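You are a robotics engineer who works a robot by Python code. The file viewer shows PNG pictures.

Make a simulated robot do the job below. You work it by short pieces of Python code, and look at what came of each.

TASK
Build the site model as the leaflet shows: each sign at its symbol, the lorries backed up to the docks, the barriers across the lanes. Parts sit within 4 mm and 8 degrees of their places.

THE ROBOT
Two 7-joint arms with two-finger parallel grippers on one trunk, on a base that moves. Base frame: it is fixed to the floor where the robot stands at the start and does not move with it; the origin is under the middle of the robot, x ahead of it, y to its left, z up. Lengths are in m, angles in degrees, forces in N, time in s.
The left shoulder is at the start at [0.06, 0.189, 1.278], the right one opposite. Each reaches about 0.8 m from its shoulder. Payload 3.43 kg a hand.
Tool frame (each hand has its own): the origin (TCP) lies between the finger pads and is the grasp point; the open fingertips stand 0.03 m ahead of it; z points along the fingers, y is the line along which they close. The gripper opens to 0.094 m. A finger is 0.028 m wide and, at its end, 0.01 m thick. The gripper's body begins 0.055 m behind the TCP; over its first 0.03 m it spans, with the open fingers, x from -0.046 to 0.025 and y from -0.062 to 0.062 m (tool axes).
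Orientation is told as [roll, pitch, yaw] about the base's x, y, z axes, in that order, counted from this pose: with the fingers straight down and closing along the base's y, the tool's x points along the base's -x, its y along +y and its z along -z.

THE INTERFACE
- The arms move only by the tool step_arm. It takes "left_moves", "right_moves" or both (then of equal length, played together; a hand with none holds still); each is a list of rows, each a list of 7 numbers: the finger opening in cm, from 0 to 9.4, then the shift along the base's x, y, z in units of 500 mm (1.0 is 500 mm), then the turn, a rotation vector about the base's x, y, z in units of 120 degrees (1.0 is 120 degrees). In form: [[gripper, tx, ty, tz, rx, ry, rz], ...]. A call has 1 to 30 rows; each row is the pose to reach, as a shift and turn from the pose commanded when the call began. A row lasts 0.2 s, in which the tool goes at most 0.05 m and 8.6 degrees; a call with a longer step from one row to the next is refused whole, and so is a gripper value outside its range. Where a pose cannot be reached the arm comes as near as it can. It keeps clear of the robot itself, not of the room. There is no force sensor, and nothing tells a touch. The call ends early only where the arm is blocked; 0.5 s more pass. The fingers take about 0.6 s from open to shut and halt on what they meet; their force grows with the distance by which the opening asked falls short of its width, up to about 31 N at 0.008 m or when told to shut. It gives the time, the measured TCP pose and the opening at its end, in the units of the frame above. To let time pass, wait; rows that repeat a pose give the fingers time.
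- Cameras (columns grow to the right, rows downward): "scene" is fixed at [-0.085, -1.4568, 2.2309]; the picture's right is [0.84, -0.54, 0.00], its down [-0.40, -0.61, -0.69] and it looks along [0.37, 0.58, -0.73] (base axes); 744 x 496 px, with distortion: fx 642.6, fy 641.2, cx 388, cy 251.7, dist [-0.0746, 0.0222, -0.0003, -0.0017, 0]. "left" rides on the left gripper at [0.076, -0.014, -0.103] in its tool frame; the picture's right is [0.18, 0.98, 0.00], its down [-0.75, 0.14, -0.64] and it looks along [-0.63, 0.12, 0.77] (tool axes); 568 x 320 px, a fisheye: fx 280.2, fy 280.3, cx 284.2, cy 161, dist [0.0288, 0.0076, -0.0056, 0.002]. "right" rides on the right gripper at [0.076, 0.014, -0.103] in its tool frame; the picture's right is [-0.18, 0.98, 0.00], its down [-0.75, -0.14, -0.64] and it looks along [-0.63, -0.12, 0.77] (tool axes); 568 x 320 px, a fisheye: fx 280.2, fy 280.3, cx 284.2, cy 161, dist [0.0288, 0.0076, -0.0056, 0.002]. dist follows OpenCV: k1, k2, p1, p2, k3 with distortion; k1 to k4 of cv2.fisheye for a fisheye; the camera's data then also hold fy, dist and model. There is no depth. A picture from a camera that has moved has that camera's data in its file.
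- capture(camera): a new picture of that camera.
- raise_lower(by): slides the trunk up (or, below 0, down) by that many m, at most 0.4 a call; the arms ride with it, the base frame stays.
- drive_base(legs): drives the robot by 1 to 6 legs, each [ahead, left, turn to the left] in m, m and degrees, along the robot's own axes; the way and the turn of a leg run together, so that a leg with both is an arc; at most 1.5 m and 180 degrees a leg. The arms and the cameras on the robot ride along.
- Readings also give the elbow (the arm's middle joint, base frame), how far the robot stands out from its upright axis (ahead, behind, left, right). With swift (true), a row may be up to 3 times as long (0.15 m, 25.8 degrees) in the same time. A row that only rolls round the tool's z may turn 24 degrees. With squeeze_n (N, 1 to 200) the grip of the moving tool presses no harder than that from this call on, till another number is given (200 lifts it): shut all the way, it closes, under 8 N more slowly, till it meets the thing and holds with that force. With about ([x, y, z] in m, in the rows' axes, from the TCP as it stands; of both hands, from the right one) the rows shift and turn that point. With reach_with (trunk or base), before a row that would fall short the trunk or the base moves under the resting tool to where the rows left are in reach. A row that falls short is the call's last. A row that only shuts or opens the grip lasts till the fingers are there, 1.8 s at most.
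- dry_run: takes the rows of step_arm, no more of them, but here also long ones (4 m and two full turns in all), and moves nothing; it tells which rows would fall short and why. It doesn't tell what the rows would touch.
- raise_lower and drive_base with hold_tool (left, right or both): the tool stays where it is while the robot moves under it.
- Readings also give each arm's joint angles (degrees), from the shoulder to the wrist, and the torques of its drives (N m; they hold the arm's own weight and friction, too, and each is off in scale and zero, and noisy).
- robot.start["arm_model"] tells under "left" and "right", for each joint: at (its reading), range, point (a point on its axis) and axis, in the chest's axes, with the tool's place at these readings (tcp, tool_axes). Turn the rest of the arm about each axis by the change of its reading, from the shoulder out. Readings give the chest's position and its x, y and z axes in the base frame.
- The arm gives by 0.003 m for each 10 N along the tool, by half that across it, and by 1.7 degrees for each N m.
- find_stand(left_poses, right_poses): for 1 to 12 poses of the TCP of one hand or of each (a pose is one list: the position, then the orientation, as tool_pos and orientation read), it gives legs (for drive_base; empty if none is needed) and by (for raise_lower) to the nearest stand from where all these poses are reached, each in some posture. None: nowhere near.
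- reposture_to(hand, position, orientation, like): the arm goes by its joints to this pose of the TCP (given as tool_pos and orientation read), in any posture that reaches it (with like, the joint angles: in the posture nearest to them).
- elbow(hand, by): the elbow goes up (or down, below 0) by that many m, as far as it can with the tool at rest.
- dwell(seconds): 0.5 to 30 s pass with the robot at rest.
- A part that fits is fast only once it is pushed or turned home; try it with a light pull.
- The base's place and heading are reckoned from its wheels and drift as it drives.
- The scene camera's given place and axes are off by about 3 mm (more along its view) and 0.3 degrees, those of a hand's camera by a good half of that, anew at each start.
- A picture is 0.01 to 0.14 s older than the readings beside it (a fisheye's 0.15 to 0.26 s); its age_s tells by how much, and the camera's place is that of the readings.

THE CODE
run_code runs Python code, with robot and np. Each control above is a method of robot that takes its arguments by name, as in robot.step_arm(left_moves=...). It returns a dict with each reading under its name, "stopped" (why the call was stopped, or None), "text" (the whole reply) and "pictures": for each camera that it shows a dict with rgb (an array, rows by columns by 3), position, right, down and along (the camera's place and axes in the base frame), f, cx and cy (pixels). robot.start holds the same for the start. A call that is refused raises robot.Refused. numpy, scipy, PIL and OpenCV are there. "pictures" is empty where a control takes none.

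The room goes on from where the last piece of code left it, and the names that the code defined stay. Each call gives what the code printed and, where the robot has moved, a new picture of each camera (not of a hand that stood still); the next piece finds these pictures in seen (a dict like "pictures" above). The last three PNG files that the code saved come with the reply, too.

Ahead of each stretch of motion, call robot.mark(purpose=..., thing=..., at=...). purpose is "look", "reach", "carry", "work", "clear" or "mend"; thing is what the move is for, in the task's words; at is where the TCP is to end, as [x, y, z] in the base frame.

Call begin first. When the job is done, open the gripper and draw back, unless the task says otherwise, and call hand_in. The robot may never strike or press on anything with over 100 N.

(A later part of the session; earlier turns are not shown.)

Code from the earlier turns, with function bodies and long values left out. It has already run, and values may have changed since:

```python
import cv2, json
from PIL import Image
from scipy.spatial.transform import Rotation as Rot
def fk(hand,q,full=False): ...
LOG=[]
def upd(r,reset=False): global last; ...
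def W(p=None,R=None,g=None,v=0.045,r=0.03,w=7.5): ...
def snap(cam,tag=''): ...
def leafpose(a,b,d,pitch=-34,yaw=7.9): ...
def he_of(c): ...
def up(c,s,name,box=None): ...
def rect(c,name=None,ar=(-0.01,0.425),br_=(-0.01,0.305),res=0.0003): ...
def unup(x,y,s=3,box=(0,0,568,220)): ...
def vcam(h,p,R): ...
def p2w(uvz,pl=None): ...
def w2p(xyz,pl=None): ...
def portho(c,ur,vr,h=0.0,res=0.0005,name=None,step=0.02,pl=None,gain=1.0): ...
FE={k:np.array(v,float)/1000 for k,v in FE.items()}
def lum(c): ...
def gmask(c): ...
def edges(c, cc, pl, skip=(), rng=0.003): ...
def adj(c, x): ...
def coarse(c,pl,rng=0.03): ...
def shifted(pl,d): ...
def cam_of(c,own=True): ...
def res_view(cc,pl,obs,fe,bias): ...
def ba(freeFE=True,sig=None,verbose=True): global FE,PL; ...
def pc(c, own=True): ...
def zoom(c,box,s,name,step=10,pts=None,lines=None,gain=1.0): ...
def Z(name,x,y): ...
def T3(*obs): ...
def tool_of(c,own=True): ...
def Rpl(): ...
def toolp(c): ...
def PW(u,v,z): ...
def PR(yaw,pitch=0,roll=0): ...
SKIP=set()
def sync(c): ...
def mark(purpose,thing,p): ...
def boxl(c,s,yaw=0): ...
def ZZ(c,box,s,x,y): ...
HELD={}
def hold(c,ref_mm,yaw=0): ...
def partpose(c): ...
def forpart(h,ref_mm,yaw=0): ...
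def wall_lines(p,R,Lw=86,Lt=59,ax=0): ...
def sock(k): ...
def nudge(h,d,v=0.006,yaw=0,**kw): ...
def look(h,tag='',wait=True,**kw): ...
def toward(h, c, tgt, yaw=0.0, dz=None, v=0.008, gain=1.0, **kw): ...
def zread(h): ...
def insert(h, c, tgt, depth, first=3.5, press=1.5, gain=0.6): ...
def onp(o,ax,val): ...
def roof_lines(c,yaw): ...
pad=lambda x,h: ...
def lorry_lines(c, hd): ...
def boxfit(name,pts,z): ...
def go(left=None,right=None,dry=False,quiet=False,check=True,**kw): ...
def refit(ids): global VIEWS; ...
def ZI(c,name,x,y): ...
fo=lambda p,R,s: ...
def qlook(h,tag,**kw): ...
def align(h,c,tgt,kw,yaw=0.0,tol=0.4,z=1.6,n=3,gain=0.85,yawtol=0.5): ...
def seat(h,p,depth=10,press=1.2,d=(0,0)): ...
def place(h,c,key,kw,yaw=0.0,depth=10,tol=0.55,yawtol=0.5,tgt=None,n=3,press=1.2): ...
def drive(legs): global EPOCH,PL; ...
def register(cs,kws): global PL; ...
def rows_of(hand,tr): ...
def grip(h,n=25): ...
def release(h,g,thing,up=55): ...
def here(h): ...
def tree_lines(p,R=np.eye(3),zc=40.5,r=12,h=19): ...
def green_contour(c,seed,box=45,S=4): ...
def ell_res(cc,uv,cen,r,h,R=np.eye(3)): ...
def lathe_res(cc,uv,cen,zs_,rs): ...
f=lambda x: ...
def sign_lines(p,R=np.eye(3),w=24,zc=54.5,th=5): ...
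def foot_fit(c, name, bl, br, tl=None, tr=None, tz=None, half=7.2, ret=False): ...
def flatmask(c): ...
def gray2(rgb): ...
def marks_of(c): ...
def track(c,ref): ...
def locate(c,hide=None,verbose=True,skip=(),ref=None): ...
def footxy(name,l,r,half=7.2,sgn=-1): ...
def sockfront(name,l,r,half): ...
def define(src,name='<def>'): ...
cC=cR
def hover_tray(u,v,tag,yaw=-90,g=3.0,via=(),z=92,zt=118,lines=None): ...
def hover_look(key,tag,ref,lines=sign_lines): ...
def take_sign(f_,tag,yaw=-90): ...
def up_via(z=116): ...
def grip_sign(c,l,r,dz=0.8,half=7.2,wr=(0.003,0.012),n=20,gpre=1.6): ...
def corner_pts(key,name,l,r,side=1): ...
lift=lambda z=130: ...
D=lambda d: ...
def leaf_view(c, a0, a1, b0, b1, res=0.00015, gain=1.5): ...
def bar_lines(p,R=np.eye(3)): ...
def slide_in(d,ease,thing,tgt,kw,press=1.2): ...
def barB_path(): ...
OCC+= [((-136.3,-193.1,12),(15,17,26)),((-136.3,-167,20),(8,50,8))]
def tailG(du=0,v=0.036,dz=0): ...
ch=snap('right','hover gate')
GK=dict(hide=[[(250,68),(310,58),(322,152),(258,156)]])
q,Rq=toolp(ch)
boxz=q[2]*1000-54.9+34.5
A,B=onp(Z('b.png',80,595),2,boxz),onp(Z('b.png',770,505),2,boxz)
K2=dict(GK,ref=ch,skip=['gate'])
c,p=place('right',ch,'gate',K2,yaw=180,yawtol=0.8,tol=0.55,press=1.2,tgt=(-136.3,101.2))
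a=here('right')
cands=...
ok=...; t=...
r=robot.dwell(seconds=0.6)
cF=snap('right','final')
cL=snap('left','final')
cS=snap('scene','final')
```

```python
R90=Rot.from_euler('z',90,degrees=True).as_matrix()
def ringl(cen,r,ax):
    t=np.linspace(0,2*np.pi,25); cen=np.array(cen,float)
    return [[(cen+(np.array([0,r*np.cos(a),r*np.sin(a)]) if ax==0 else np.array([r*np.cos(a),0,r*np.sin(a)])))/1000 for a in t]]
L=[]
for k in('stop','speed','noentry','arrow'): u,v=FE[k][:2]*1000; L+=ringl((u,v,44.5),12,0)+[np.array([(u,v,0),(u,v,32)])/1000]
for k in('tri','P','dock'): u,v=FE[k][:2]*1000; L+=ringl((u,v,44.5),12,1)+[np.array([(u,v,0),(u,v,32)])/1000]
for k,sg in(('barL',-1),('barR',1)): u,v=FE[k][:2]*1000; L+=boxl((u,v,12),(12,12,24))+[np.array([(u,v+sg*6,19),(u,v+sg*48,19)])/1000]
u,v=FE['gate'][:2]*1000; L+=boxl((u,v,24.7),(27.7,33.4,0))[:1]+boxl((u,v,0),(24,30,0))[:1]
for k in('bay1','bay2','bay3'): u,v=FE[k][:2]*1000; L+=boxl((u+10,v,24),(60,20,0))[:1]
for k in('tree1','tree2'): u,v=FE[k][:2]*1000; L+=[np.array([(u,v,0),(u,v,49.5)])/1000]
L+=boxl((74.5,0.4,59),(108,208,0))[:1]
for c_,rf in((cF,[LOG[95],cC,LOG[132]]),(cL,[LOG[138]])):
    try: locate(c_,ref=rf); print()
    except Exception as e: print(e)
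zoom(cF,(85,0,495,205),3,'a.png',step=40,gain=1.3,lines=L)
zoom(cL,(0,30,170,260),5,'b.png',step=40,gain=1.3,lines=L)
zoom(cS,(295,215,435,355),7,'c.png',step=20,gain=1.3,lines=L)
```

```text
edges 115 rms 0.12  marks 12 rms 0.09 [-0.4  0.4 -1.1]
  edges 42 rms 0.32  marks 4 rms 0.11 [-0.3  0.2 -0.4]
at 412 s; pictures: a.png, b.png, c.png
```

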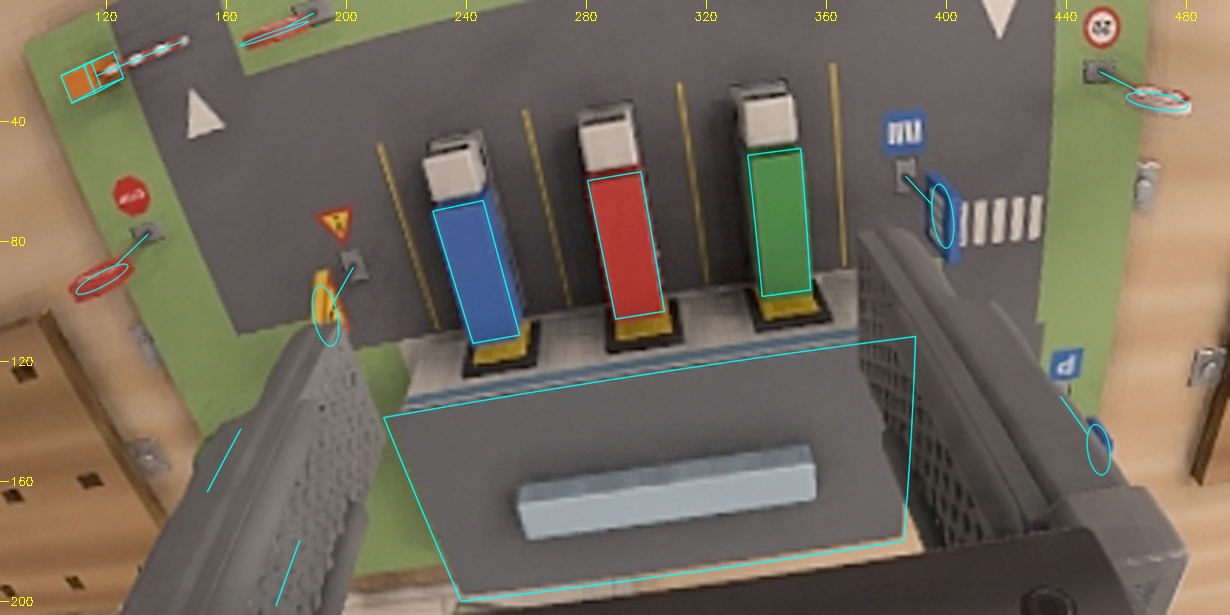

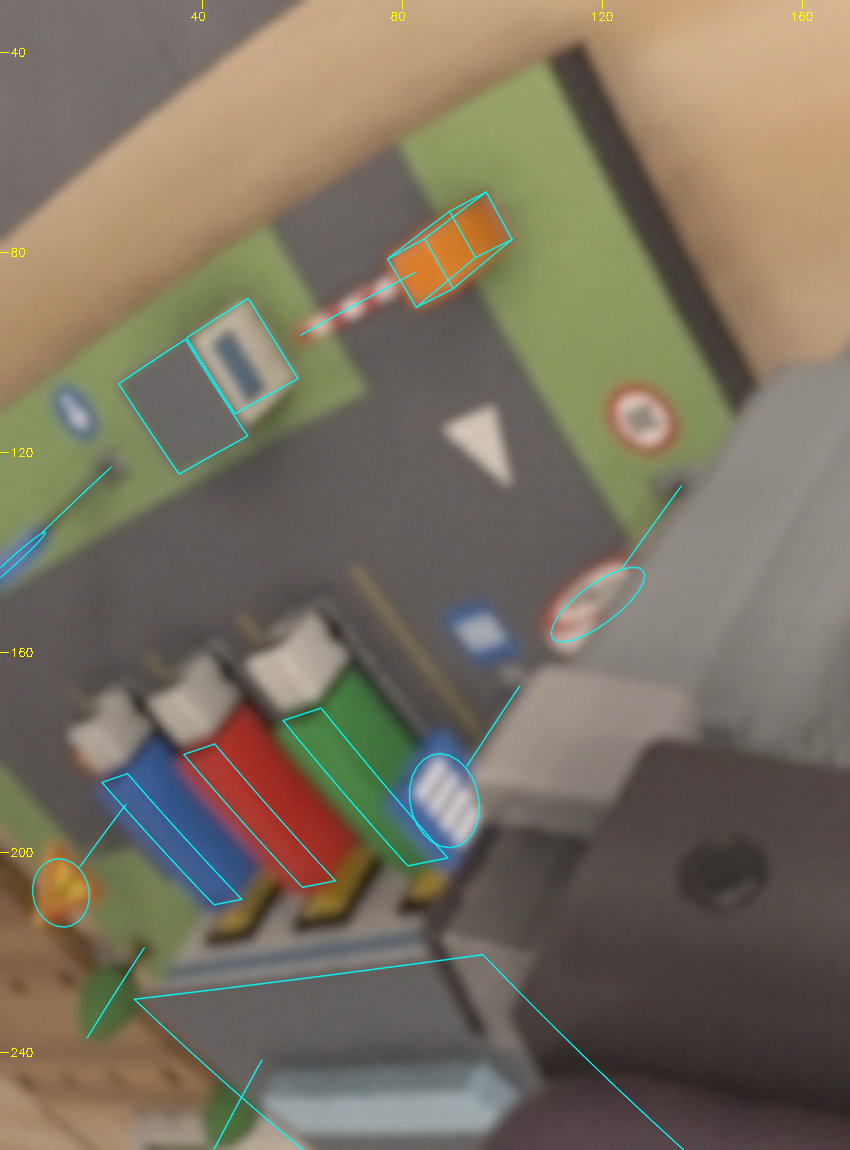

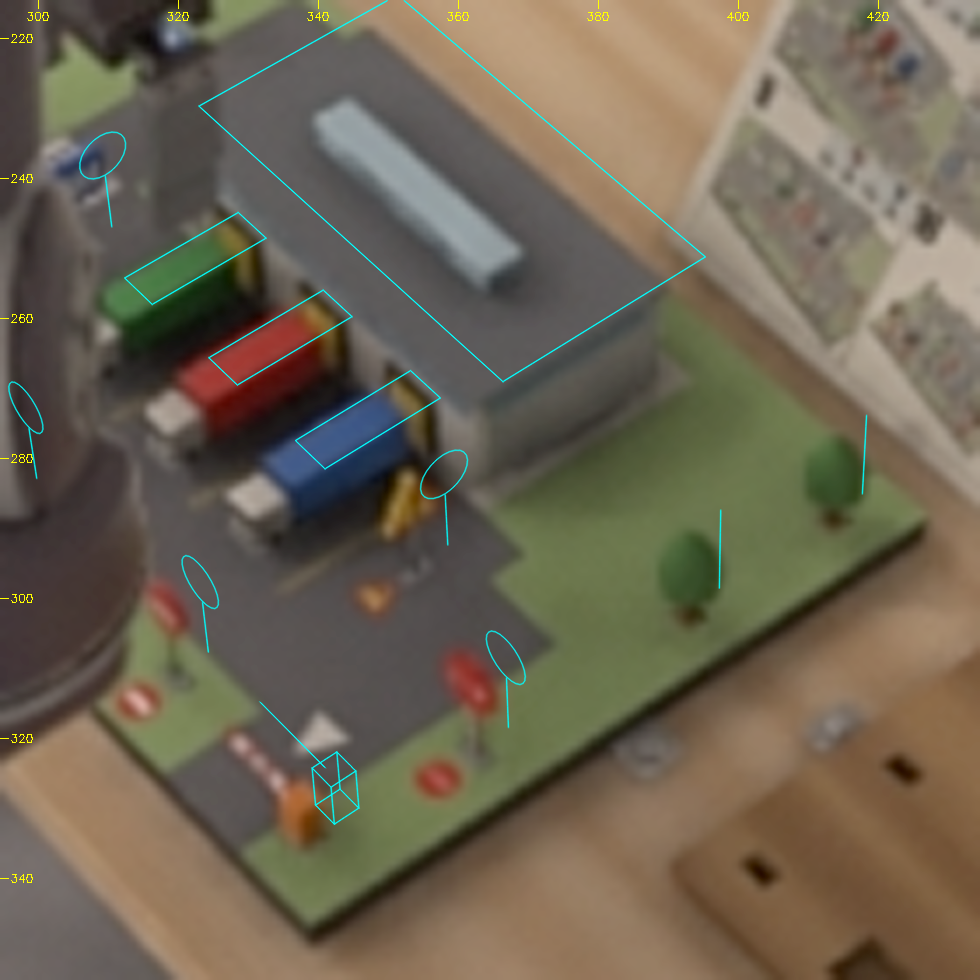

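Request:
hand_in()

```text
Handed in.
```

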